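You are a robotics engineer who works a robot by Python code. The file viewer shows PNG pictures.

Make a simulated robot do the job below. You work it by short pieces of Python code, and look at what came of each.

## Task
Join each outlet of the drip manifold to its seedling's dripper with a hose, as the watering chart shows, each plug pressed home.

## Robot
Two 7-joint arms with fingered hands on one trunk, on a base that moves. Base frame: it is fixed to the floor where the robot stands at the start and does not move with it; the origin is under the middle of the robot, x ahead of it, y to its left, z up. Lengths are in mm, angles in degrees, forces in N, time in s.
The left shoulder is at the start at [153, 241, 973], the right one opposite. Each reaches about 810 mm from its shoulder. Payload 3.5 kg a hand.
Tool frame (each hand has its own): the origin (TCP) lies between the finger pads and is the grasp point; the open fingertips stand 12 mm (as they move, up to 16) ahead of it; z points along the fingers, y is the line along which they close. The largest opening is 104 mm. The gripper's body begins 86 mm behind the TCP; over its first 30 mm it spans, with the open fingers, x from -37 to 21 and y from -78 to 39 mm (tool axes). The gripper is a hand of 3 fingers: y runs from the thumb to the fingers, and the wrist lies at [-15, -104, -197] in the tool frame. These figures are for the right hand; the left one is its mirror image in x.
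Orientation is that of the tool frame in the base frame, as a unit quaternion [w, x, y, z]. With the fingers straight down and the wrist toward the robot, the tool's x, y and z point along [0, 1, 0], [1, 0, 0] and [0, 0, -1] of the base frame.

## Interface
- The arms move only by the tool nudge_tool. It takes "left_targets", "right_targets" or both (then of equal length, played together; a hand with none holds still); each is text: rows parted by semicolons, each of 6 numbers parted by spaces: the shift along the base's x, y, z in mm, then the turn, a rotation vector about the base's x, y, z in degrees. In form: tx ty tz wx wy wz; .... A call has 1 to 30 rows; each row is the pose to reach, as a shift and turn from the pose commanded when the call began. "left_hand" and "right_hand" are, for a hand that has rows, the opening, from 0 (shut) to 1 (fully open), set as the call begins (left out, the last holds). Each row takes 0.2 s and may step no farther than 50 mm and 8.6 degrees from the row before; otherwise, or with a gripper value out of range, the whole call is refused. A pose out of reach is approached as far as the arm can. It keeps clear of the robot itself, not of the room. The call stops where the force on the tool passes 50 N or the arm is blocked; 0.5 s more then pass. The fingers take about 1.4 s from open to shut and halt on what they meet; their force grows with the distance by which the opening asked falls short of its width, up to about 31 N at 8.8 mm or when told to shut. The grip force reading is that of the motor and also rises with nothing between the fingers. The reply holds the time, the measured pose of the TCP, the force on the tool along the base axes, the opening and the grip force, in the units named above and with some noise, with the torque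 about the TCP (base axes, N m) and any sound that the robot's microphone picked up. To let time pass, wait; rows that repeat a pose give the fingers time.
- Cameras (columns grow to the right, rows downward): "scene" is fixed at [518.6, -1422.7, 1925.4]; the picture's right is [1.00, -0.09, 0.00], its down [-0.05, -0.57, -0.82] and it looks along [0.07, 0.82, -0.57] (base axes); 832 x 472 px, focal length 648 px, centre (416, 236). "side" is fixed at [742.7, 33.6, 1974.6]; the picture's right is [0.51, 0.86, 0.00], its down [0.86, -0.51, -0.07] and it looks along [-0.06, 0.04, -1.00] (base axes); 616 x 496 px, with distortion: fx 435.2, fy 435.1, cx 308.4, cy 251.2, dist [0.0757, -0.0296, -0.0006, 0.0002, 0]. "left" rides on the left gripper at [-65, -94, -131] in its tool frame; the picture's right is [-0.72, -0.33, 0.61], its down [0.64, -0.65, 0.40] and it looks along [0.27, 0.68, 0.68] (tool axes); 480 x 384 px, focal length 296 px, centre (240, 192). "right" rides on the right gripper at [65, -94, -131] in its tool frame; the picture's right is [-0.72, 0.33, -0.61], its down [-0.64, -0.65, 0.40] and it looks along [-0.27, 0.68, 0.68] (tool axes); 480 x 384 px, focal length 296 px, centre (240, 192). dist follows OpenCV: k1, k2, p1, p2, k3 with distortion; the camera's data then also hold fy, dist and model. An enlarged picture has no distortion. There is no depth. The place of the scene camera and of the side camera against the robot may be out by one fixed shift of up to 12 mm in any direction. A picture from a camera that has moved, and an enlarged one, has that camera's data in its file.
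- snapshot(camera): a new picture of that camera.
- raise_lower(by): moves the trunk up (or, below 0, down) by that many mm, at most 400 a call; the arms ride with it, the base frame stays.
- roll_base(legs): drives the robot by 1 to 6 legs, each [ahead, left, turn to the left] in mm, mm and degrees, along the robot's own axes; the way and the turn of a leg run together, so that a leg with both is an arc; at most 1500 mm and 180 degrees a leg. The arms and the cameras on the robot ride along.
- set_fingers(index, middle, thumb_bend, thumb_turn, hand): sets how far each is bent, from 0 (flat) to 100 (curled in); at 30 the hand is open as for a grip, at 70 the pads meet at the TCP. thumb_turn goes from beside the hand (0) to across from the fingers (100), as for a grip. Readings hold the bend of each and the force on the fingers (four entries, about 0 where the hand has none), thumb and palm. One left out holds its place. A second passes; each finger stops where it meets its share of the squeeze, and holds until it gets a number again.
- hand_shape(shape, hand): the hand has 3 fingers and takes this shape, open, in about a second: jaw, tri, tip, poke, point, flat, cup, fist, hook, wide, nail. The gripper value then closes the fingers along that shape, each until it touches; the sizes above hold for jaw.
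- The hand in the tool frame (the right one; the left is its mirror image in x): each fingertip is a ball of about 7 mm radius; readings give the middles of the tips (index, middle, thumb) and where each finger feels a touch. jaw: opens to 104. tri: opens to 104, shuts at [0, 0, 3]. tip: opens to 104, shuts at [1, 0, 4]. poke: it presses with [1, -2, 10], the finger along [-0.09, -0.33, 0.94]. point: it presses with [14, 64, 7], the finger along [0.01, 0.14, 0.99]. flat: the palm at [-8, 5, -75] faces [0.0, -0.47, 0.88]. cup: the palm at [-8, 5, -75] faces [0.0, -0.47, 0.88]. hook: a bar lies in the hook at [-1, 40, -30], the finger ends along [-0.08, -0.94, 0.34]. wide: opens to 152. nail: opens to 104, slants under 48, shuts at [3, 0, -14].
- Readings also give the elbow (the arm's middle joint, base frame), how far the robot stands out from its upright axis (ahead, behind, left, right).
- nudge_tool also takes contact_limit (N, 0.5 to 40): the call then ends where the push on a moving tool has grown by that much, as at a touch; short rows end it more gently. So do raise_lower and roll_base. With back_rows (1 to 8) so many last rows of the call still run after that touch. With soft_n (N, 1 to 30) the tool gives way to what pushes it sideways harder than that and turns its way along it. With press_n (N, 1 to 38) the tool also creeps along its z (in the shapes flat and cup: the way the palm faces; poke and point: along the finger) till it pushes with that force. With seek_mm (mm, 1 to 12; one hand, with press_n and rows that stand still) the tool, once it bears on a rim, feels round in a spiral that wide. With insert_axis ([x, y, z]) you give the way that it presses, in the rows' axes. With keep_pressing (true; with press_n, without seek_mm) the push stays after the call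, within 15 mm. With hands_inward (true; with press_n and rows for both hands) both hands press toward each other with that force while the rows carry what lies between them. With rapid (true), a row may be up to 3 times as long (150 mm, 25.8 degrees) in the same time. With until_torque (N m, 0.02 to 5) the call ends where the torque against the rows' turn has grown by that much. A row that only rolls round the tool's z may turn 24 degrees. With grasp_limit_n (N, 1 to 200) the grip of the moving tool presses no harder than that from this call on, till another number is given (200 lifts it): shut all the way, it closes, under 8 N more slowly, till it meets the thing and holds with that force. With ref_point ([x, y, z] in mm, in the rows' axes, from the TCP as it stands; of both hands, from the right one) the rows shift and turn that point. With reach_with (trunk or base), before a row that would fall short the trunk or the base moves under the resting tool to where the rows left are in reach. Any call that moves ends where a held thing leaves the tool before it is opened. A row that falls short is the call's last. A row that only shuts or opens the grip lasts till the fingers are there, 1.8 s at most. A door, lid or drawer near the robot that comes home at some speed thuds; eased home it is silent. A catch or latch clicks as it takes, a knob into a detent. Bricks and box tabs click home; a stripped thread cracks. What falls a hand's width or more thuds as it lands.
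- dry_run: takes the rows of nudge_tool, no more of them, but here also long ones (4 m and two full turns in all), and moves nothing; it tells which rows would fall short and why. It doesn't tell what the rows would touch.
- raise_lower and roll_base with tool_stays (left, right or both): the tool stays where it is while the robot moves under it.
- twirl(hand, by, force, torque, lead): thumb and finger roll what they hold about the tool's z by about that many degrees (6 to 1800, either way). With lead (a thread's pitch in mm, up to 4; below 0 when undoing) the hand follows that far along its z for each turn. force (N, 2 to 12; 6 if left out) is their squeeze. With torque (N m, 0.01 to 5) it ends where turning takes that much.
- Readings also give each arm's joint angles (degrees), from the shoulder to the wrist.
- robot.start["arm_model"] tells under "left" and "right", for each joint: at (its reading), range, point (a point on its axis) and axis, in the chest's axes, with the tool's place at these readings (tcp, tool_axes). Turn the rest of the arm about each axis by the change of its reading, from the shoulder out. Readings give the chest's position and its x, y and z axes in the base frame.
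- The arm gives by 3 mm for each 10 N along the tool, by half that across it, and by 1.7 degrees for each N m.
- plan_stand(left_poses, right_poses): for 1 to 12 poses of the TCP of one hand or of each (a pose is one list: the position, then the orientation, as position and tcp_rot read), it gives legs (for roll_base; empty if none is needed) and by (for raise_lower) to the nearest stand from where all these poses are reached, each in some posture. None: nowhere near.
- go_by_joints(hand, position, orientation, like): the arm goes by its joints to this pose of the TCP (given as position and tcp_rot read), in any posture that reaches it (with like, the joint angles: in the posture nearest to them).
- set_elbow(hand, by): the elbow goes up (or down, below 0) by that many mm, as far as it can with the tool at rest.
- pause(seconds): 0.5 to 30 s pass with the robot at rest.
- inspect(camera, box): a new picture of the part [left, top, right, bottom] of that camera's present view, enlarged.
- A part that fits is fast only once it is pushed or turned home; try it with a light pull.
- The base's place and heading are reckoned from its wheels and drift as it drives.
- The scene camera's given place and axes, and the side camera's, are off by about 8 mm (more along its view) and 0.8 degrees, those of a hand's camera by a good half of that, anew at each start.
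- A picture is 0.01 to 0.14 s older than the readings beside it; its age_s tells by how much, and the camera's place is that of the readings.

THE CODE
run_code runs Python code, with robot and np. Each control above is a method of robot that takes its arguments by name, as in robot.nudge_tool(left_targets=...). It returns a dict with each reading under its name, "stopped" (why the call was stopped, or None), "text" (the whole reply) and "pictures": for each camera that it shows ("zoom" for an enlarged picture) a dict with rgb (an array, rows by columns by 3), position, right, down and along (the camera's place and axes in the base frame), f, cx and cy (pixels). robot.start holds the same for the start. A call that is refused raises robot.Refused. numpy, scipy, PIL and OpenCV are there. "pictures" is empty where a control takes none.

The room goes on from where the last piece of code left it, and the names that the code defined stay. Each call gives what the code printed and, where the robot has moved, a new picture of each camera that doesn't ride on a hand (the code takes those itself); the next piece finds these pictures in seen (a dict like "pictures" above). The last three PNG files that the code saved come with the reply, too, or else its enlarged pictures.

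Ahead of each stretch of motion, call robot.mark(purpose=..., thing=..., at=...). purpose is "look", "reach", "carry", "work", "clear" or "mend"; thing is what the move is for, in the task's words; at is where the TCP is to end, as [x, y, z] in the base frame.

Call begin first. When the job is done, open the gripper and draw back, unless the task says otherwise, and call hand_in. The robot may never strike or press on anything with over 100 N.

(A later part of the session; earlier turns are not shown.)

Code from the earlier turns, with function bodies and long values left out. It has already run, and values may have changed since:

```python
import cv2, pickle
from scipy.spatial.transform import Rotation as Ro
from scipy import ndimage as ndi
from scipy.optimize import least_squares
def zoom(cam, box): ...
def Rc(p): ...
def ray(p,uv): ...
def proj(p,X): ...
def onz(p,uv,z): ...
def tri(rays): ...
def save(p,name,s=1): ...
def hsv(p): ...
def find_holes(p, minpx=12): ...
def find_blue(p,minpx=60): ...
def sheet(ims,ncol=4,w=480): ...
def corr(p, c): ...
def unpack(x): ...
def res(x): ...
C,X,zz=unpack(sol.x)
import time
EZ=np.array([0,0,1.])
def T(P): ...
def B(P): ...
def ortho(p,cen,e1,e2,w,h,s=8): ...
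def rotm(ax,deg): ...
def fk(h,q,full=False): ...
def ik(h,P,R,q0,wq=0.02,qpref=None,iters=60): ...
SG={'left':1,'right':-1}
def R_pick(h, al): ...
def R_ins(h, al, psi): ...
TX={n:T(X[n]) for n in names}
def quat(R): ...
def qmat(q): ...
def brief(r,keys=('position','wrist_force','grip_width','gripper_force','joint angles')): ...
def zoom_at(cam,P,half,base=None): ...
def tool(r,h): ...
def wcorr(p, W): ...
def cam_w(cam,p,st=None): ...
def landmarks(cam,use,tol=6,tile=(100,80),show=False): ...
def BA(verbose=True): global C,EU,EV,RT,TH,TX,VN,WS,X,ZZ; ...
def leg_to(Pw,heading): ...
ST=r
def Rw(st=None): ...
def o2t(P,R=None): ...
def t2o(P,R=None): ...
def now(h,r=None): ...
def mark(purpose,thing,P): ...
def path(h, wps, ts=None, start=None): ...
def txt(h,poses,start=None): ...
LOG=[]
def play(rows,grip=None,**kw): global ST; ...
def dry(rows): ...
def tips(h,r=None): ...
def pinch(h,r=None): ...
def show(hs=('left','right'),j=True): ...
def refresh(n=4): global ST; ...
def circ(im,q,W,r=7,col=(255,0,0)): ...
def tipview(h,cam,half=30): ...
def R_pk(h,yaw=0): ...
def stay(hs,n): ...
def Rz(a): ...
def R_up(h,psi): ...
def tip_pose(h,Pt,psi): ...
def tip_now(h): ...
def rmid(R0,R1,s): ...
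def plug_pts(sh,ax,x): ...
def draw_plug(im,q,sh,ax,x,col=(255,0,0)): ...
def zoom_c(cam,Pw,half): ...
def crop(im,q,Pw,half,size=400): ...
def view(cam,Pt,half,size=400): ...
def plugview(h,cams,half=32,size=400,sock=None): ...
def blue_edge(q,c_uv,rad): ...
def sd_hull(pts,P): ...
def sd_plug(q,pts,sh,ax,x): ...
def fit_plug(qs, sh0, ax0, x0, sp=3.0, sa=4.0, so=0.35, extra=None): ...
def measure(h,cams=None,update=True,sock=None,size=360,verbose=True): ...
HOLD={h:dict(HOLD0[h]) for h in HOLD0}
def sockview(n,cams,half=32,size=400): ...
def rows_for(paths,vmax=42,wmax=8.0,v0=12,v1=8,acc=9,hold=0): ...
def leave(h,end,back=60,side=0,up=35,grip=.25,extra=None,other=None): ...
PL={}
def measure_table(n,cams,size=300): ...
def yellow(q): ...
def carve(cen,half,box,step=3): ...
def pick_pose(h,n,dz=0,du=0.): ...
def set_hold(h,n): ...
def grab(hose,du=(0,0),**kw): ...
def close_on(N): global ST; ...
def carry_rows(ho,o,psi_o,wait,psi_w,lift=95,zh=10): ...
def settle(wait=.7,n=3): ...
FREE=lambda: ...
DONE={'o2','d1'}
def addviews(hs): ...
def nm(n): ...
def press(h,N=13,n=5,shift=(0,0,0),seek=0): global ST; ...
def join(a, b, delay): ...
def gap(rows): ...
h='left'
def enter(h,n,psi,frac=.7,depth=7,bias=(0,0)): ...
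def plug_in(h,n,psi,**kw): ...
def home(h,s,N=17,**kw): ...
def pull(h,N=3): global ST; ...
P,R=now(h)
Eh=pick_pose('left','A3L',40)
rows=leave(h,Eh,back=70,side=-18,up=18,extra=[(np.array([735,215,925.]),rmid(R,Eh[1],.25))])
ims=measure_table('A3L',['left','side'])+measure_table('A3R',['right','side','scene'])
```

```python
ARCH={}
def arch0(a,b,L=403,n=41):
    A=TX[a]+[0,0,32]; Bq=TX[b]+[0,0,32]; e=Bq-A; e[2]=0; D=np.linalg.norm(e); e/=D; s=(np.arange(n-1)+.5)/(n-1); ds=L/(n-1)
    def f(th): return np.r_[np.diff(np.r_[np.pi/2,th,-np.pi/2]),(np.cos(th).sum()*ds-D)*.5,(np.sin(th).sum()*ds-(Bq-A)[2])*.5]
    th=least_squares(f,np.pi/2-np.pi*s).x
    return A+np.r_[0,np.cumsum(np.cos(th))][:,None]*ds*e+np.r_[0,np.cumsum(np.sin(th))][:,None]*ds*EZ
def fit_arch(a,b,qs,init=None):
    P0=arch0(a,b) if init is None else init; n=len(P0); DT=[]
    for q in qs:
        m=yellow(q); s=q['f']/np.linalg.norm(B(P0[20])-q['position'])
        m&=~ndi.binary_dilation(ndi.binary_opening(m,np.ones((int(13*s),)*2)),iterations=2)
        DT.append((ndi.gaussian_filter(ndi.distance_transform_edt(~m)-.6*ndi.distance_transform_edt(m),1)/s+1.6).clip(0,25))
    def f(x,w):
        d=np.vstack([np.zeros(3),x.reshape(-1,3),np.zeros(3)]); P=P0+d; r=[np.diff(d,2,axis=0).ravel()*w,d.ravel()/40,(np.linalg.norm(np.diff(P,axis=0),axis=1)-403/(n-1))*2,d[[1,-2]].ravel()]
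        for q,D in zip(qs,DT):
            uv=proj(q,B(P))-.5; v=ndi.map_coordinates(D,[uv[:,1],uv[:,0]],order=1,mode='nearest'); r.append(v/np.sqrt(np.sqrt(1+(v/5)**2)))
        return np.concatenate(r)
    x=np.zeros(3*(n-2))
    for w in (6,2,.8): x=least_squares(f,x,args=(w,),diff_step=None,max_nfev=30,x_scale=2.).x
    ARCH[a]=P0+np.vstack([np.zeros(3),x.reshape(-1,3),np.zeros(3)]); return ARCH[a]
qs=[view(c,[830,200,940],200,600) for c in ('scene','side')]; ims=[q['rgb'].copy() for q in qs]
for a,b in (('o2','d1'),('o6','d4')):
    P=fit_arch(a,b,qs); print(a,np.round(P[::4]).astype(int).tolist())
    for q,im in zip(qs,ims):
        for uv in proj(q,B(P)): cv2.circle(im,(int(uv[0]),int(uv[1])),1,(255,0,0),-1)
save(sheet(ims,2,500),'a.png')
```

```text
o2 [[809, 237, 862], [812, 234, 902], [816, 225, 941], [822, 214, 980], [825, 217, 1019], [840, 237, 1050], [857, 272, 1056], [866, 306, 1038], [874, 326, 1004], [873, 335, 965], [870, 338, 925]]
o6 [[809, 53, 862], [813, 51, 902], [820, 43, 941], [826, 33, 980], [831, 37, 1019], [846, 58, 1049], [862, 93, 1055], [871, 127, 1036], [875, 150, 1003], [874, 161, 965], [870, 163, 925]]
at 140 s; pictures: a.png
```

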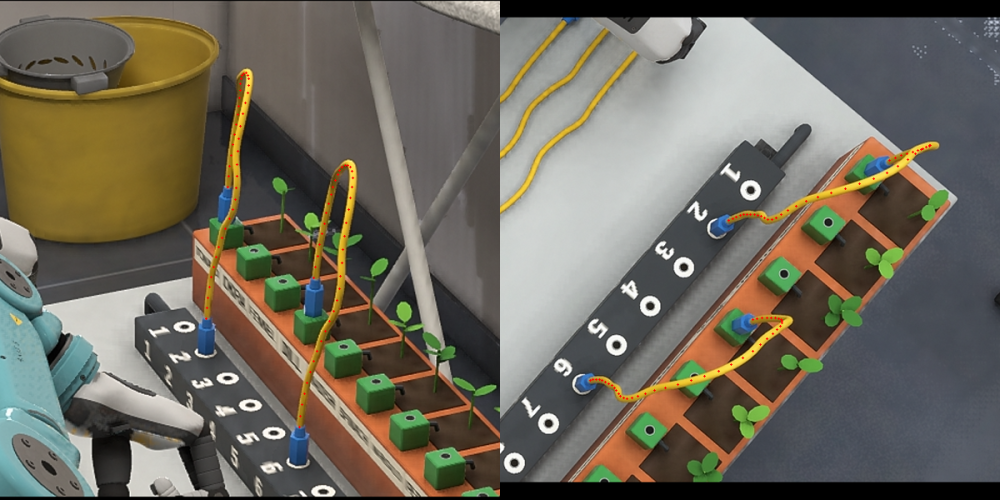

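```python
def grab(hose,du=(0,0),**kw):
    N={'left':hose+'L','right':hose+'R'}; D=dict(zip(N,du))
    rows=rows_for({h:path(h,[pick_pose(h,N[h],16,D[h]),pick_pose(h,N[h],0,D[h])]) for h in N},vmax=30,v0=14,v1=2,acc=5)
    mark('reach','both plugs of the next hose',rows['right'][-1][0])
    play(rows,**kw); settle(.5); show()
    for h in N: print(h,'err',now(h)[0]-rows[h][-1][0],ST.get(h+'_touch'))
    if ST['stopped'] or max(abs(ST[h+'_wrist_force'][2]) for h in N)>8 or max(np.abs(now(h)[0]-rows[h][-1][0]).max() for h in N)>3.2: print('NOT CLOSED'); return False
    close_on(N); return True
sh,ax=PL['A3L']; PL['A3L']=((sh+TX['A3L']+[0,14,0])/2,np.array([0,1.,0]))
ok=grab('A3',du=(0.5,1.5))
save(sheet(plugview('left',['left'],size=300)+plugview('right',['right','scene'],size=300),3,300),'a.png')
```

```text
t 141.6 stopped None {}
  l pinch [649.7 346.4 810.7] F [0.5 0.  0.7] w 26.2 g 0.1 tips [[-0.4, 18.3, 3.6], [0.3, -20.3, 2.4]] q [30, 22, -69, 110, -20, -108, 48]
  r pinch [655.4 -80.2 808.8] F [-1.2 -0.6  4. ] w 23.1 g 0.1 tips [[-0.1, 19.1, 4.4], [-0.9, -19.6, 2.8]] q [41, 41, -81, 117, -7, -101, 60]
left err [-1.5  2.4  1.3] None
right err [ 0.7  2.3 -0.5] [None, None, [2.4, -23.6, 11.9]]
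t 143.1 stopped None {}
  l pinch [649.5 345.2 811.3] F [-0.7 -0.3  1.6] w 10.6 g 30.3 tips [[-0.8, 9.4, 2.3], [0.5, -12.4, 2.8]]
  r pinch [655.9 -80.3 808.6] F [ 0.7 -0.5  3.5] w 5.3 g 31.3 tips [[0.8, 8.8, 3.9], [-1.3, -13.6, 3.1]]
left grip from shoulder 14.7 off axis [-1.1  0.   0.8] w 10.6 forces [26.9, 0.0, 0.1, 0.0, 25.8, 0.0]
right grip from shoulder 16.9 off axis [ 3.8  0.  -0.3] w 5.3 forces [31.8, 0.0, 0.0, 0.0, 29.1, 0.1]
at 143 s; pictures: scene, side, a.png
```

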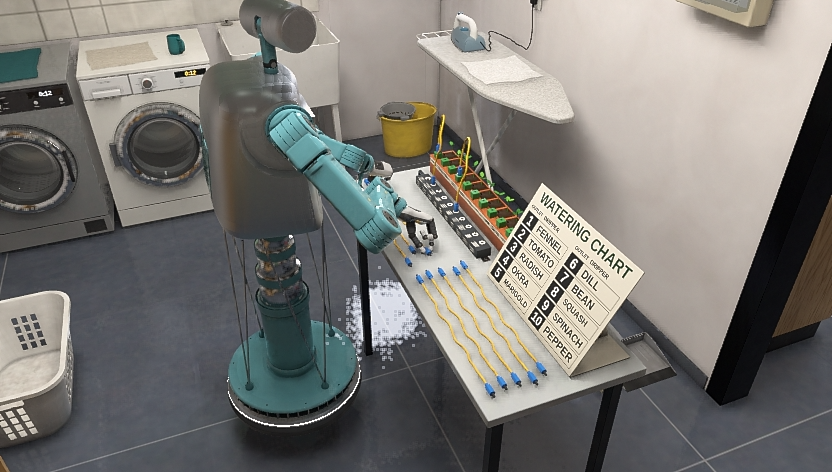

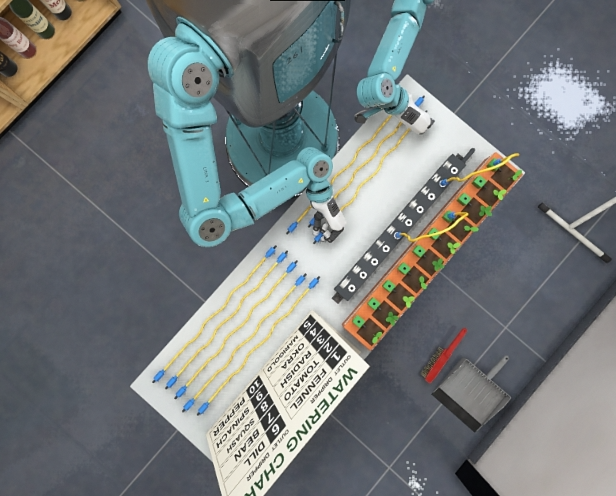

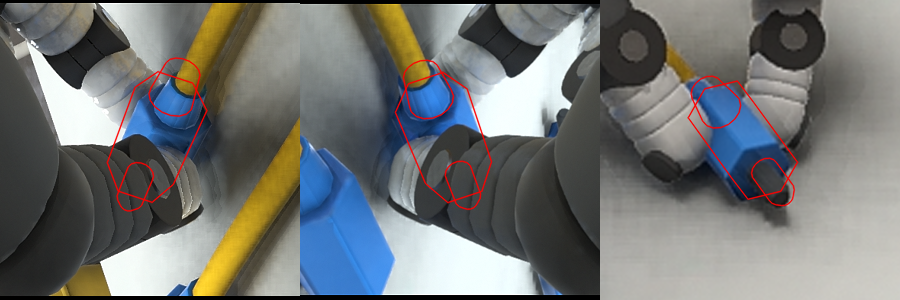

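```python
HM={'thumb':[((0,-12,3),7),((0,-22,-11),9),((0,-33,-40),10),((0,-42,-72),17)],
    'index':[((0,10,4),7),((2,19,-9),8),((5,29,-30),9),((9,27,-68),10)],
    'middle':[((-14,27,-68),10),((-12,18,-30),9),((-10,-2,-42),8),((-9,-2,-58),7)],
    'palm':[((-3,22,-74),20),((-8,-15,-100),26),((-10,-50,-125),38),((-15,-104,-197),50)],
    'cam':[((30,-70,-140),8),((65,-94,-131),22)]}
def hand_pts(h,P,R,dense=False):
    out=[]
    for k,ch in HM.items():
        a=np.array([list(p)+[r] for p,r in ch],float)
        if dense: a=np.vstack([np.linspace(a[i],a[i+1],6) for i in range(len(a)-1)])
        out+=[(k,P+R@(p[:3]*[-SG[h],1,1]),p[3]) for p in a]
    return out
ims=[]
for hh,cam in (('right','scene'),('right','side'),('left','side')):
    P,R=now(hh); q=view(cam,P+R@[0,0,-45],70,520); im=q['rgb'].copy()
    for k,W,r in hand_pts(hh,P,R):
        if k in('thumb','index','middle'): circ(im,q,B(W),r,dict(thumb=(255,0,0),index=(0,255,0),middle=(255,0,255))[k])
    ims.append(im)
save(sheet(ims,3,520),'a.png')
```

```text
at 143 s; pictures: a.png
```

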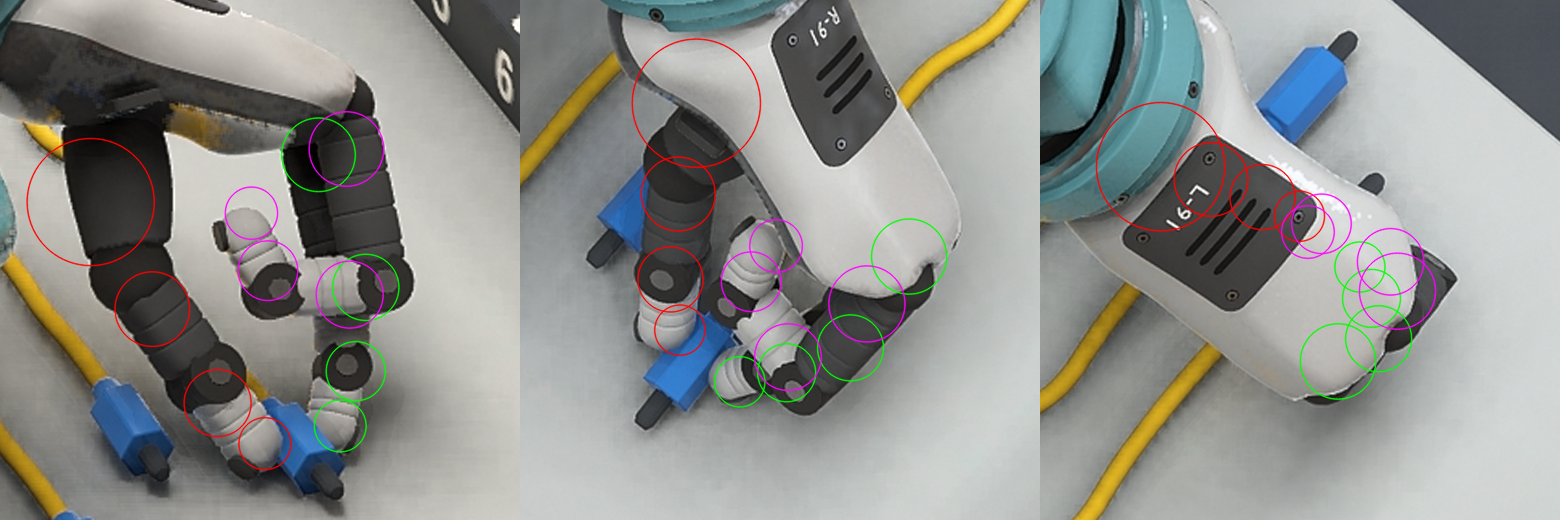

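```python
P,R=now('right'); q1=view('scene',P+R@[0,0,-45],70,520); q2=view('side',P+R@[0,0,-45],70,520)
for n,a,b in (('mPIP',(385,283),(273,391)),('mDIP',(279,289),(208,307)),('iDIP',(348,364),(248,385)),('tIP',(225,371),(144,280)),('mMCP',(345,105),(385,272))):
    W,e=tri([ray(q1,a),ray(q2,b)]); print(n,R.T@(T(W)-P),round(e[0],1))
```

```text
mPIP [-21.1  25.2 -30.9] 0.1
mDIP [-17.4  -2.7 -36.7] 0.2
iDIP [ -6.7  16.  -11.3] 1.7
tIP [ -9.7 -21.5 -19.5] 0.7
mMCP [ -8.4  30.7 -79.8] 1.1
at 143 s; pictures: 454_zoom.png, 455_zoom.png
```

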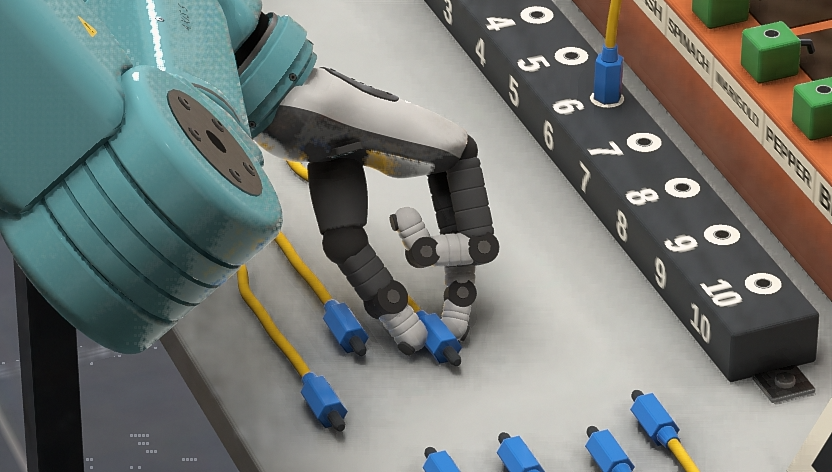

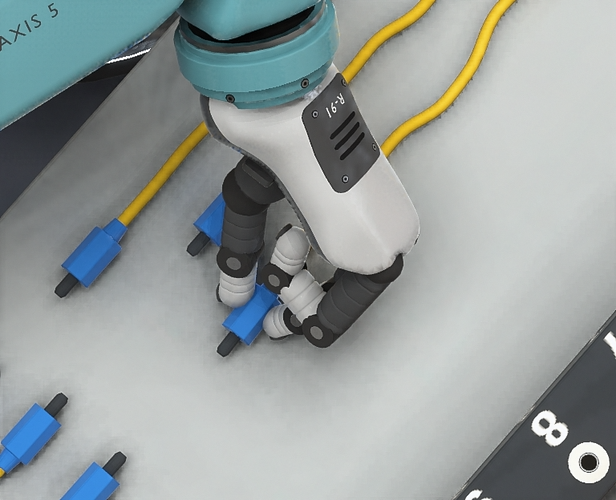

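```python
HM={'thumb':[((0,-12,3),7),((-1,-22,-19),9),((-2,-36,-48),11),((-2,-42,-75),15)],
    'index':[((0,10,4),7),((1,16,-11),8),((3,20,-33),8.5),((8,22,-78),9)],
    'middle':[((-13,26,-78),10),((-13,25,-31),9.5),((-10,-2,-37),8),((-9,-2,-58),7)],
    'palm':[((-3,16,-84),18),((-8,-18,-105),24),((-10,-55,-130),38),((-15,-104,-197),50)],
    'cam':[((30,-70,-140),8),((65,-94,-131),22)]}
def clearance(h,poses,skip=(),plug=False):
    ob=[(f'plug {n}',TX[n]+[0,0,z],7.6 if z<25 else 4.6) for n in DONE if n not in skip for z in (4,12,20,30)]
    ob+=[(f'hose {a}',p,2.8) for a,A in ARCH.items() if a not in skip for p in A]
    O=np.array([o[1] for o in ob]); ro=np.array([o[2] for o in ob]); res={}
    for i,(P,R) in enumerate(poses):
        hp=hand_pts(h,P,R,True)
        if plug: hp+=[('held',P+R@(HOLD[h]['sh']+s*HOLD[h]['ax']),7.6 if -24<=s<=0 else 3.5) for s in (9,0,-12,-24,-32,-45)]
        W=np.array([x[1] for x in hp]); r=np.array([x[2] for x in hp]); D=np.linalg.norm(W[:,None]-O[None],axis=2)-r[:,None]-ro[None]
        for j in np.nonzero(D.min(0)<15)[0]:
            k=D[:,j].argmin()
            if D[k,j]<res.get(ob[j][0],(99,))[0]: res[ob[j][0]]=(round(D[k,j]),hp[k][0],i)
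        for name,lo,hi in (('manifold',[774,-160,700],[826,315,830.5]),('tray',[852,-215,700],[940,367,870]),('drippers',[859,-195,700],[881,349,892.8]),('table',[543,-700,700],[950,410,801])):
            d=np.linalg.norm(np.maximum(0,np.maximum(np.array(lo)-W,W-np.array(hi))),axis=1)-r; k=d.argmin()
            if d[k]<min(3,res.get(name,(99,))[0]) and not(name=='table' and i<2): res[name]=(round(d[k]),hp[k][0],i)
    return res
rows=carry_rows('right','o4',35,[748,361,905],30,zh=9)
cl={h:clearance(h,rows[h],plug=True) for h in rows}; print(cl,min(gap(rows)))
if not any(v[0]<3 for c in cl.values() for v in c.values()):
    mark('carry','hose for outlet 4 and OKRA',rows['right'][-1][0])
    play(rows); settle(); show(); print(ST.get('heard'),[now(h)[0]-rows[h][-1][0] for h in rows])
    addviews(('left','right')); BA(False); h='right'
    ims=measure(h,cams=[h,'scene','side'],sock='o4',size=330); save(sheet(ims,4,330),'a.png'); print(tip_now(h)-TX['o4'])
```

```text
19 sep [419, 402, 377, 352, 325, 302, 281, 258, 239, 238]
{'right': {}, 'left': {}} 79
t 147.4 stopped None {}
  l pinch [747.2 360.1 931. ] F [-0.8  0.1  0.2] w 11.2 g 13.9 tips [[-1.6, 10.1, 3.7], [-0.6, -13.6, 2.4]] q [7, 23, -32, 126, -30, -74, 120]
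  r pinch [804.8 145.8 866.7] F [-0.1 -0.8 -0.3] w 7.3 g 14.1 tips [[1.1, 9.9, 4.7], [-0.5, -14.6, 2.7]] q [30, 11, -59, 93, -34, -73, 140]
None [array([-4.1,  0.1, -1.1]), array([-0.4, -0.6,  0. ])]
left 2 landmarks, mean offset [-0.1  1.6]
right 8 landmarks, mean offset [0.9 1. ]
right views 3 shift [0.3 2.3 2.1] tilt [ 2.  -4.7 40.2] sd [0.3 0.3 0.5 0.6 0.8 1.5] offs [-0.3  0.1  0.2 -0.  -0.4 -0. ] tip [805.7 145.8 840.5] axis deg [ 1.2 -4.6]
[-3.4  0.5 10.4]
at 148 s; pictures: scene, side, a.png
```

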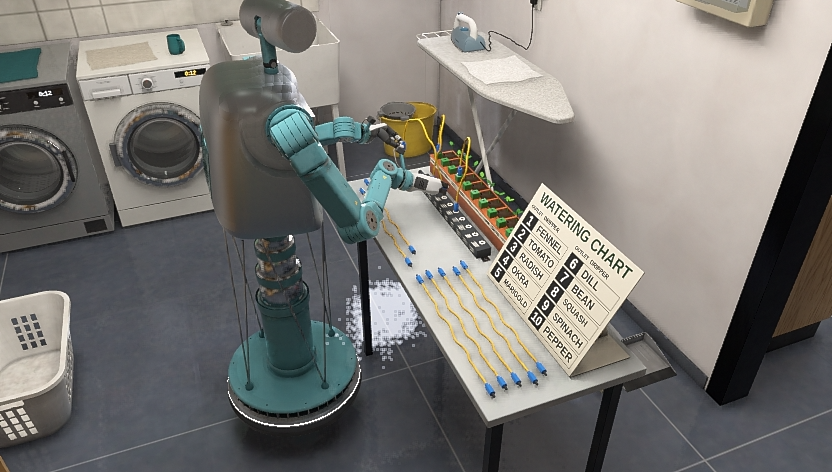

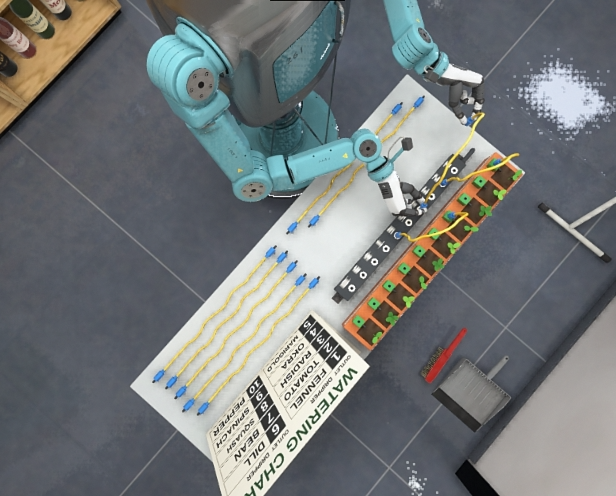

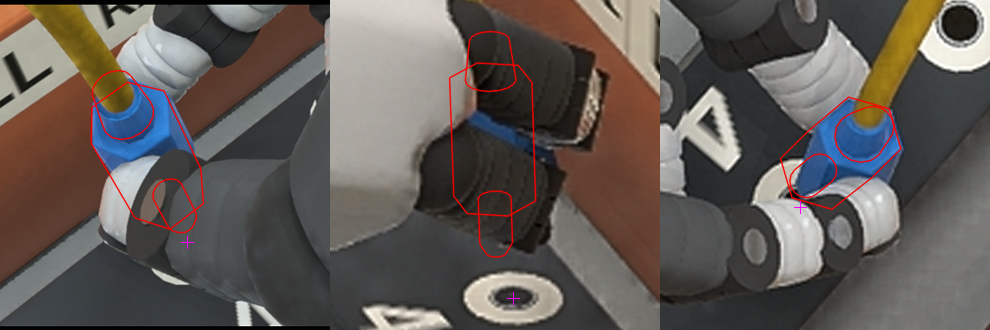

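```python
P,R=now(h); Hh=HOLD[h]; ims=[]
for cam in (h,'scene','side'):
    q=view(cam,P+R@(Hh['sh']-10*Hh['ax']),24,520); im=q['rgb'].copy(); sh,ax,x=B(P+R@Hh['sh']),B(R@Hh['ax']),B(R@Hh['x'])
    draw_plug(im,q,sh,ax,x)
    for p in blue_edge(q,None,lambda p:True): im[int(p[1]),int(p[0])]=(255,255,0)
    for t in tips(h)[[0,2]]: circ(im,q,B(P+R@t),7,(0,255,0))
    cv2.drawMarker(im,tuple(int(v) for v in proj(q,X['o4'])),(255,0,255),cv2.MARKER_CROSS,12,1); ims.append(im)
save(sheet(ims,3,520),'a.png')
```

```text
at 148 s; pictures: a.png
```

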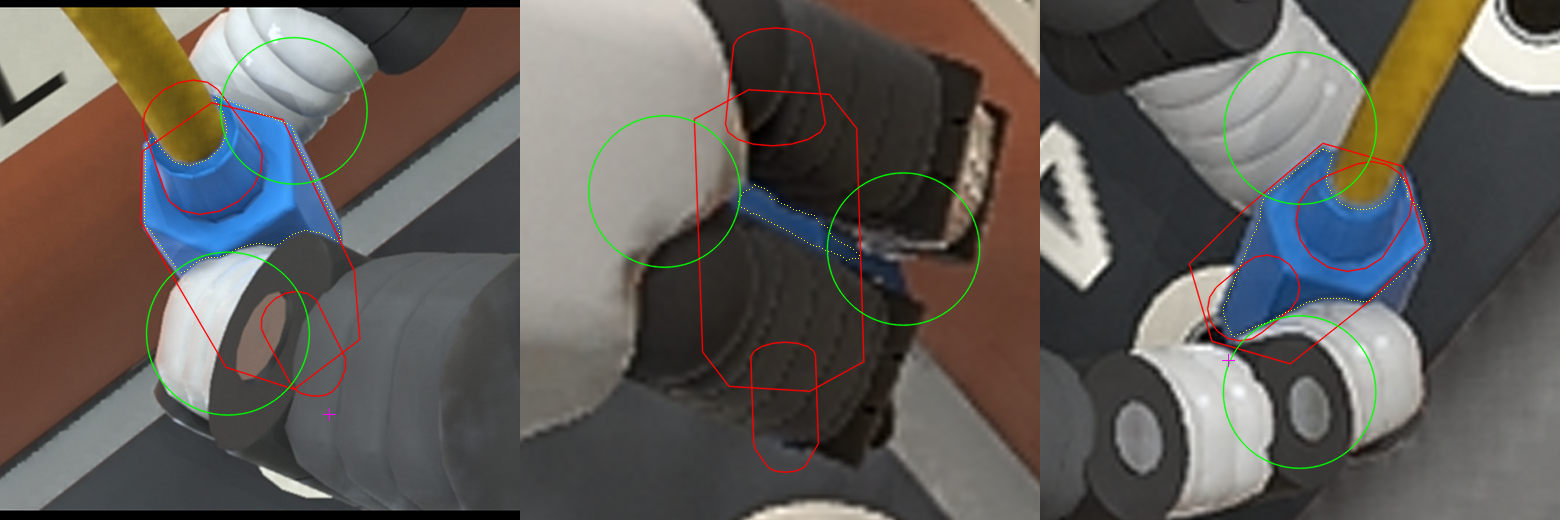

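```python
def blue_mask(q,thr=.19):
    rgb=q['rgb'].astype(float); sc=ndi.gaussian_filter((rgb[...,2]-rgb[...,0])/(rgb[...,2]+rgb[...,0]+25),1.0)
    s=q['rgb'].shape[0]/60; k=max(3,int(1.2*s)|1); mx=ndi.maximum_filter(sc,k)
    m=(sc>thr)&(sc>.45*mx)&(rgb[...,2]>rgb[...,1]); m=ndi.binary_opening(m,iterations=1)
    L,n=ndi.label(m); good=[i for i in range(1,n+1) if sc[L==i].max()>.27]
    return np.isin(L,good)
def blue_edge(q,c_uv,rad):
    m=blue_mask(q); L,n=ndi.label(m); keep=np.zeros_like(m)
    for i in range(1,n+1):
        ys,xs=np.nonzero(L==i)
        if len(xs)>20 and rad(np.c_[xs,ys]+.5): keep|=L==i
    keep=ndi.binary_fill_holes(keep)
    cs,_=cv2.findContours(keep.astype(np.uint8),cv2.RETR_EXTERNAL,cv2.CHAIN_APPROX_NONE)
    if not cs: return np.zeros((0,2))
    pts=np.vstack([c[:,0] for c in cs])[::4]; y=ndi.binary_dilation(yellow(q),iterations=4)
    return pts[~y[pts[:,1],pts[:,0]]]+.5
_A6=np.arange(6)*np.pi/3; _A16=np.arange(16)*np.pi/8
def plug_pts(sh,ax,x):
    x=x-ax*(x@ax); x=x/np.linalg.norm(x); y=np.array([ax[1]*x[2]-ax[2]*x[1],ax[2]*x[0]-ax[0]*x[2],ax[0]*x[1]-ax[1]*x[0]])
    r6=np.outer(np.cos(_A6),x)+np.outer(np.sin(_A6),y); r16=np.outer(np.cos(_A16),x)+np.outer(np.sin(_A16),y)
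    return dict(b0=sh+7.6*r6,b1=sh-24*ax+7.6*r6,c0=sh-24*ax+4.6*r16,c1=sh-32*ax+3.7*r16,s0=sh+3*r16,s1=sh+9*ax+3*r16,s2=sh+11*ax+1.9*r16)
def fproj(q,P):
    c=(P-q['position'])@q['_R'].T; return c[:,:2]/c[:,2:]*q['f']+[q['cx'],q['cy']]
def sd_plug(q,pts,sh,ax,x,pp=None):
    if '_R' not in q: q['_R']=Rc(q)
    pp=pp or plug_pts(sh,ax,x); s=q['f']/((sh-16*ax-q['position'])@q['along']); U=fproj(q,np.vstack([pp['b0'],pp['b1'],pp['c0'],pp['c1']]))
    return np.minimum(sd_hull(pts,U[:12]),sd_hull(pts,U[12:]))/s
def fit_plug(qs,sh0,ax0,x0,sp=3.,sa=9.,so=.4,extra=None,starts=None):
    E=[]
    for q in qs:
        pts=blue_edge(q,None,lambda p:np.median(sd_plug(q,p[::3],sh0,ax0,x0))<5.5)
        if len(pts)>6: E.append((q,pts,q['f']/((sh0-14*ax0-q['position'])@q['along']))); q['_pts']=pts
    x0=x0-ax0*(x0@ax0); x0/=np.linalg.norm(x0); y0=np.cross(ax0,x0); c0=sh0-14*ax0
    def pose(p):
        R=Ro.from_rotvec(np.radians(p[3]*x0+p[4]*y0)).as_matrix(); ax=R@ax0; a=np.radians(p[5])
        return c0+p[:3]+14*ax,ax,R@(np.cos(a)*x0+np.sin(a)*y0)
    def f(p,c,roll):
        r=[p[:3]/sp,p[3:5]/sa,p[6:]/so,[(p[5]-roll)/40]]; sh,ax,x=pose(p); pp=plug_pts(sh,ax,x)
        for i,(q,pts,s) in enumerate(E):
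            d=sd_plug(q,pts+p[6+2*i:8+2*i]*s,sh,ax,x,pp)+0.05
            d=np.where(d>0,d/np.sqrt(np.sqrt(1+(d/1.5)**2)),d/np.sqrt(1+(d/c)**2)); r.append(d/.2*np.sqrt(4/s/2.))
        if extra: r.append(extra(sh,ax))
        return np.concatenate(r)
    sols=[]
    for roll in (0,20,40):
        for tx,ty in (starts or [(0,0),(10,0),(-10,0),(0,10),(0,-10)]):
            p=np.zeros(6+2*len(E)); p[3:6]=tx,ty,roll
            for c in (1.0,.5,.3): s_=least_squares(f,p,args=(c,roll),max_nfev=12,x_scale=np.r_[1,1,1,3,3,6,np.ones(2*len(E))*.4]); p=s_.x
            sols.append(s_)
    sols.sort(key=lambda s:s.cost); best=sols[0]; p=best.x; cov=np.linalg.inv(best.jac.T@best.jac)
    t0=pose(p); t0=t0[0]+11*t0[1]
    alt=[(round(s.cost-best.cost),round(float(np.linalg.norm(pose(s.x)[0]+11*pose(s.x)[1]-t0)),1)) for s in sols[1:]]
    print('  cost',round(best.cost),'rivals',[a for a in alt if a[1]>.8][:2])
    return pose(p),p,np.sqrt(np.diag(cov))[:6],len(E)
def measure(h,cams=None,update=True,sock=None,size=360,verbose=True):
    cams=cams or [h,'scene','side']
    P,R=now(h); Hh=HOLD[h]; qs=[q for q in (view(c,P+R@(Hh['sh']-10*Hh['ax']),28,size) for c in cams) if q is not None]
    (sh,ax,x),p,sd,n=fit_plug(qs,B(P+R@Hh['sh']),B(R@Hh['ax']),B(R@Hh['x'])); ims=[]
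    for q in qs:
        im=q['rgb'].copy(); draw_plug(im,q,sh,ax,x)
        for pt in q.get('_pts',[]): im[int(pt[1]),int(pt[0])]=(255,255,0)
        if sock: cv2.drawMarker(im,tuple(int(v) for v in proj(q,X[sock])),(255,0,255),cv2.MARKER_CROSS,12,1)
        ims.append(im)
    if verbose: print(h,'views',n,'shift',T(p[:3]),'sd',sd,'offs',p[6:],'tip',T(sh+11*ax)-(TX[sock] if sock else 0),'axis deg',np.degrees(T(ax)[:2]))
    if update: HOLD[h]=dict(sh=R.T@(T(sh)-P),ax=R.T@T(ax),x=R.T@T(x))
    return ims
t0=time.time(); ims=measure(h,sock='o4',size=440); save(sheet(ims,3,440),'a.png'); print(time.time()-t0,HOLD[h])
```

```text
cost 52 rivals [(16, 4.6), (16, 4.6)]
right views 3 shift [ 1.4 -0.6  0.5] sd [0.3 0.3 0.6 0.8 0.5 1.4] offs [-0.4 -0.2 -0.3  0.1 -0.3  0.2] tip [ 1.8 -1.9 11.5] axis deg [ 9.9 -8.8]
21.006392240524292 {'sh': array([-9.8,  0.3, 14.4]), 'ax': array([-0.8,  0.2,  0.6]), 'x': array([ 0.3, -0.7,  0.6])}
at 148 s; pictures: a.png
```

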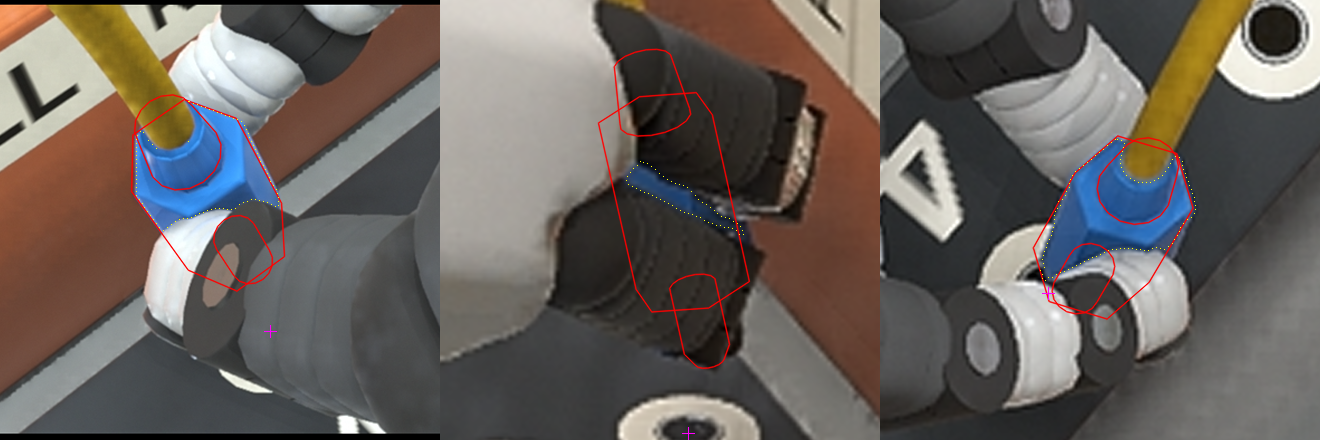

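```python
def align(h,n,psi,z=4,frac=.95):
    P,R=now(h); R1=rmid(R,R_up(h,psi),frac); tl=HOLD[h]['sh']+11*HOLD[h]['ax']; t0=tip_now(h); G=TX[n]+[0,0,z]
    k=max(2,int(np.ceil(np.degrees(Ro.from_matrix(R1@R.T).magnitude())/5))); rows=[]
    for s in np.arange(1,k+1)/k:
        Rm=rmid(R,R1,s); rows.append((t0+(G-t0)*s-Rm@tl,Rm))
    print('clearance',clearance(h,rows))
    mark('carry',f'plug into {nm(n)}',rows[-1][0]); play({h:rows}); settle(); show((h,))
align(h,'o4',35); ims=measure(h,sock='o4',size=360); save(sheet(ims,3,360),'a.png')
```

```text
clearance {}
t 149.0 stopped None {}
  r pinch [808.3 143.9 861.7] F [ 0.4  0.4 -0.1] w 7.3 g 14.5 tips [[0.9, 9.8, 3.9], [1.1, -13.9, 2.6]] q [30, 11, -53, 95, -20, -73, 137]
  cost 35 rivals [(203, 15.7), (204, 15.8)]
right views 2 shift [-0.4 -0.  -0.5] sd [0.4 0.3 0.7 0.5 0.3 1.4] offs [-0.2 -0.2 -0.2 -0.2] tip [-4.8  4.7  5.3] axis deg [-11.1  10. ]
at 149 s; pictures: scene, side, a.png
```

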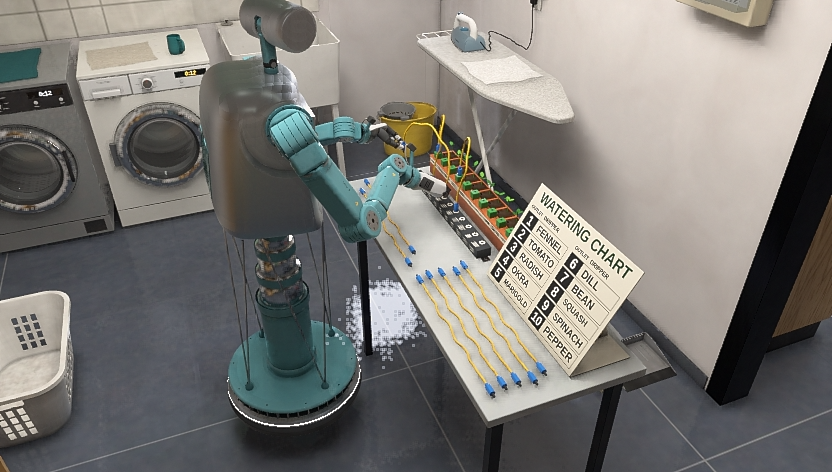

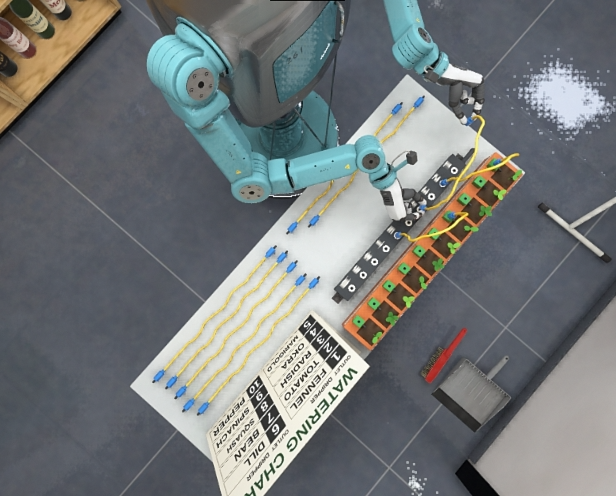

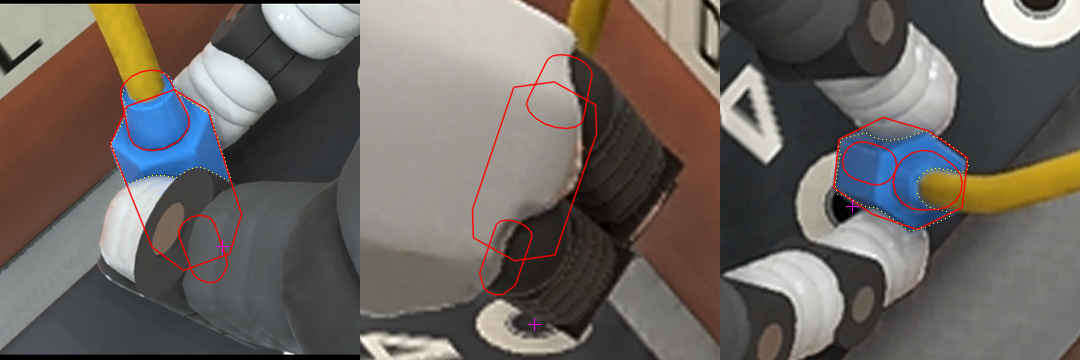

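```python
align(h,'o4',35,z=4,frac=.9); ims=measure(h,sock='o4',size=360); save(sheet(ims,3,360),'a.png')
```

```text
clearance {}
t 150.5 stopped None {}
  r pinch [809.6 143.6 859.9] F [ 0.   0.  -0.3] w 7.8 g 14.0 tips [[0.9, 9.8, 3.9], [-0.1, -14.1, 3.4]] q [30, 11, -59, 91, -36, -72, 142]
  cost 33 rivals [(0, 1.3), (0, 1.3)]
right views 2 shift [-1.5 -0.   0.4] sd [0.4 0.3 0.6 0.5 0.4 1.1] offs [ 0.2 -0.1  0.2 -0.1] tip [ 0.1 -0.1  3.7] axis deg [-0.5  0.7]
at 150 s; pictures: scene, side, a.png
```

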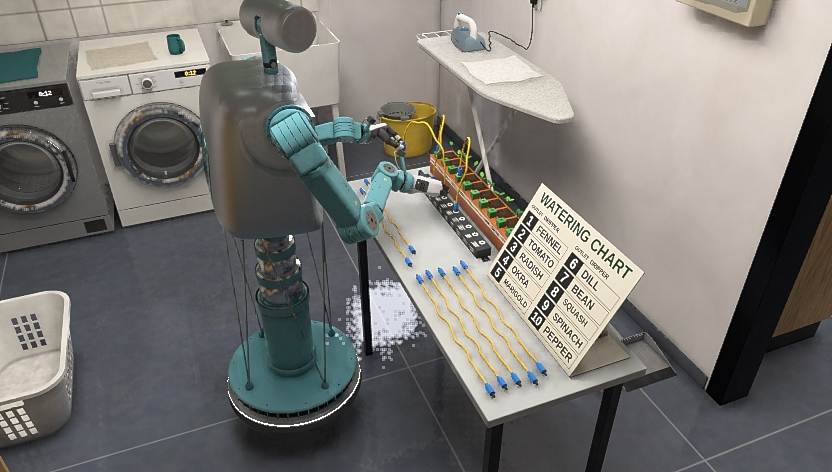

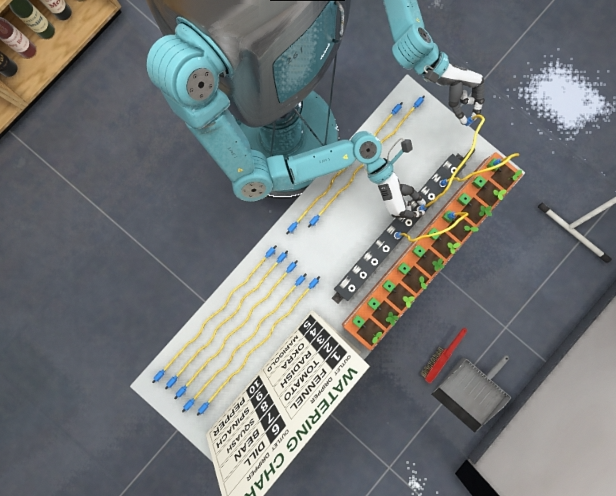

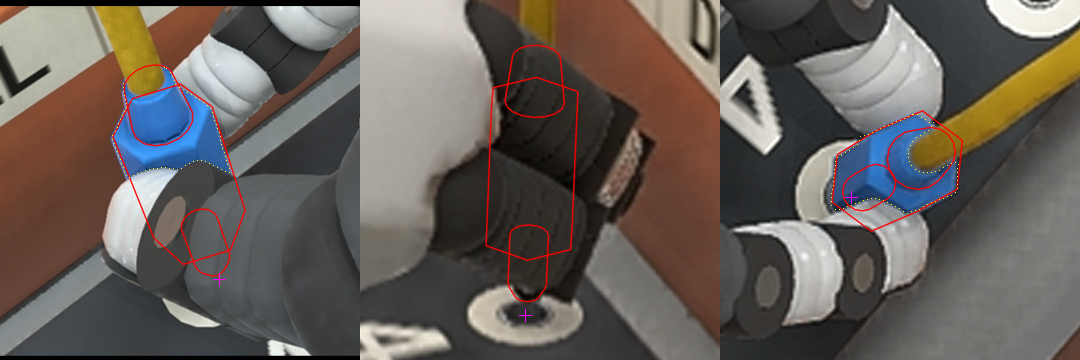

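```python
def plug_in(h,s,psi,**kw):
    mark('work',f'press plug into {nm(s)}',TX[s]+[0,0,12])
    enter(h,s,psi,**kw); show((h,),False); d=tip_now(h)-TX[s]; print('tip',d,ST.get('heard'))
    if ST['stopped'] and d[2]>-4: print('NOT ENTERED'); return False
    z=now(h)[1][:,2].copy(); z[2]=0; z/=np.linalg.norm(z); F=T(ST[h+'_wrist_force']); F[2]=0
    return home(h,s,N=16,shift=-z*1.0+np.clip(F*.15,-.6,.6),n=5)
ok=plug_in('right','o4',35)
save(sheet(sockview('o4',[h,'scene','side'],size=300),3,300),'a.png')
```

```text
t 151.8 stopped None {}
  r pinch [809.1 144.1 852.3] F [-0.2 -0.4  4.2] w 7.7 g 26.2 tips [[0.9, 9.8, 3.9], [0.8, -14.3, 3.7]]
tip [-0.5 -0.  -4.2] None
press: None 153.0 heard snap
tip [ -0.6   0.4 -10.2] F [ 0.1 -0.1 10.4]
Traceback (most recent call last):
  File "code63", line 8, in <module>
    ok=plug_in('right','o4',35)
  File "code63", line 7, in plug_in
    return home(h,s,N=16,shift=-z*1.0+np.clip(F*.15,-.6,.6),n=5)
  File "code51", line 6, in home
    pull(h,1.5,4); DONE.add(s); return True
    ~~~~^^^^^^^^^
TypeError: pull() takes from 1 to 2 positional arguments but 3 were given
at 153 s; pictures: scene, side
```

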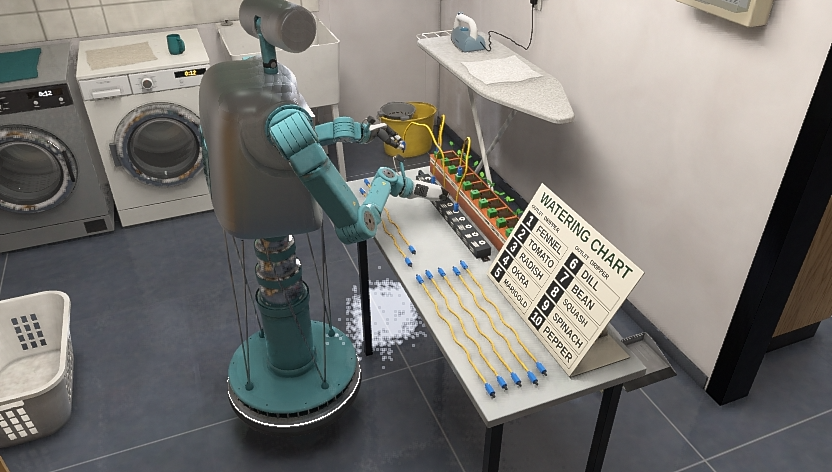

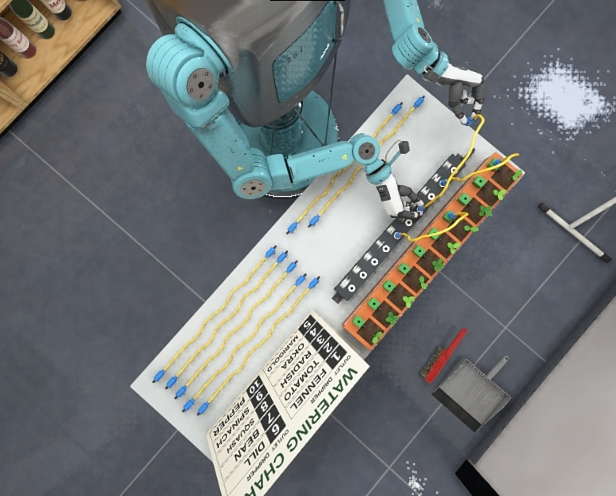

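```python
def home(h,s,N=17,**kw):
    press(h,N,**kw); print('tip',tip_now(h)-TX[s],'F',T(ST[h+'_wrist_force']))
    if 'snap' not in str(ST.get('heard')): print('NO SNAP'); return False
    mark('work',f'light pull on the plug in {nm(s)}',now(h)[0]+[0,0,3])
    pull(h); DONE.add(s); return True
pull('right'); DONE.add('o4'); settle()
ims=sockview('o4',['right','side'],size=300)
h='left'; ims+=measure(h,size=300); save(sheet(ims,5,280),'a.png'); print(HOLD[h])
ra=leave('right',pick_pose('right','A2R',55),back=60,side=-15,up=35)
rb=rows_for({h:path(h,[tip_pose(h,[785,305,912],18),tip_pose(h,[835,288,912],17),tip_pose(h,TX['d2']+[0,0,6],17)])},vmax=26,v1=4)
rows=join(ra,rb,9); print(len(rows[h]),min(gap(rows)),clearance('right',rows['right'],skip=('o4',)),clearance(h,rows[h],plug=True)); print(dry(rows)[:400])
```

```text
pull: asked 4.0 moved [-0.  -0.1  0.4] F [1.4 2.5 5.6] None None
  cost 61 rivals []
left views 3 shift [ 1.2 -3.2 -0. ] sd [0.3 0.4 0.4 0.3 0.5 1.1] offs [-0.1 -0.4  0.1  0.1 -0.3 -0.1] tip [747.5 357.3 905. ] axis deg [-2.5 -0.5]
{'sh': array([ 9.8, -4.3, 13.5]), 'ax': array([ 0.8, -0.1,  0.5]), 'x': array([ 0.1,  1. , -0. ])}
21 114 {} {}
every row is in reach
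left fingertips at the last pose, as now bent (base frame): [[744.0, 537.0, 924.0], [687.0, 522.0, 949.0], [744.0, 513.0, 924.0]]
right fingertips at the last pose, as now bent (base frame): [[615.0, 130.0, 861.0], [593.0, 153.0, 918.0], [594.0, 124.0, 862.0]]
at 154 s; pictures: scene, side, a.png
```

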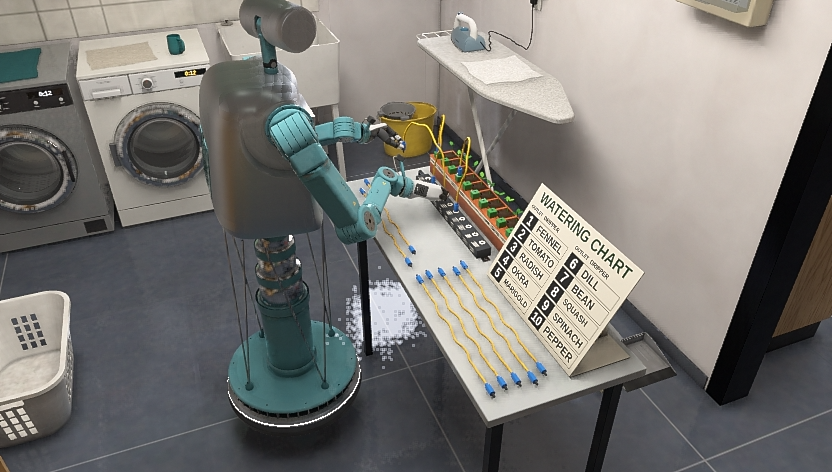

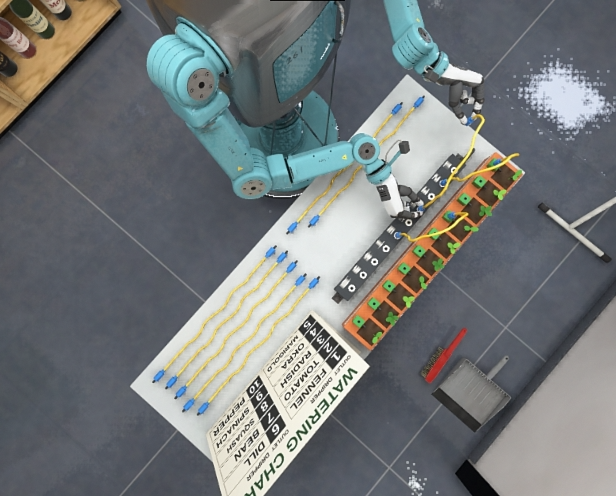

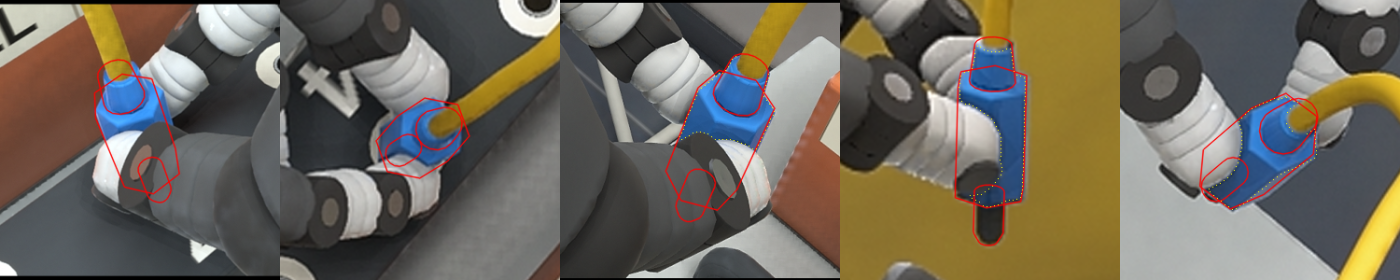

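```python
def pull(h,N=1.5,n=None):
    global ST
    P0=now(h)[0]; n=n or 4
    ST=robot.nudge_tool(**{h+'_targets':'; '.join(['0 0 0 0 0 0']*n)},press_n=N,insert_axis=[0,0,1]); LOG.append(ST['text'])
    F=T(ST[h+'_wrist_force']); print('pull: moved',now(h)[0]-P0,'F',F,ST.get('heard'),ST['stopped']); return F[2]<-1 and not ST.get('heard')
held=pull('right')
if held:
    settle(.3)
    ra=leave('right',pick_pose('right','A2R',55),back=60,side=-15,up=35)
    rb=rows_for({h:path(h,[tip_pose(h,[785,305,912],18),tip_pose(h,[835,288,912],17),tip_pose(h,TX['d2']+[0,0,6],17)])},vmax=26,v1=4)
    rows=join(ra,rb,9)
    mark('carry','plug into the OKRA dripper',rows[h][-1][0])
    play(rows,grip={'right':.23}); settle(1.5); show(); print(ST.get('heard'))
    ims=measure(h,sock='d2',size=300); save(sheet(ims+sockview('o4',['scene','side'],size=300),5,280),'a.png')
    save(sheet([view('scene',[830,220,950],170,450)['rgb'],view('side',[830,220,950],170,450)['rgb']],2,450),'b.png')
```

```text
pull: moved [-0.5  0.   1.7] F [ 2.   3.7 -2.7] None None
t 160.3 stopped stopped in row 18 (left hand): the held thing left the tool; the commanded pose is now the measured one {}
  l pinch [866.3 283.4 926. ] F [ 0.1 -0.8  0.3] w 0.0 g 0.0 tips [[-0.9, 5.2, 4.2], [-0.7, -8.2, 2.9]] q [32, 2, -42, 88, -43, -80, 134]
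  r pinch [620.7 -52.  869.7] F [0.1 0.3 0. ] w 25.6 g 0.1 tips [[0.1, 18.5, 4.0], [-0.6, -20.6, 2.6]] q [31, 44, -69, 136, -12, -108, 71]
None
  cost 0 rivals []
left views 0 shift [0. 0. 0.] sd [ 3.  3.  3.  9.  9. 40.] offs [] tip [-1.9  1.2  8. ] axis deg [ 0.2 -0. ]
at 162 s; pictures: scene, side, a.png, b.png
```

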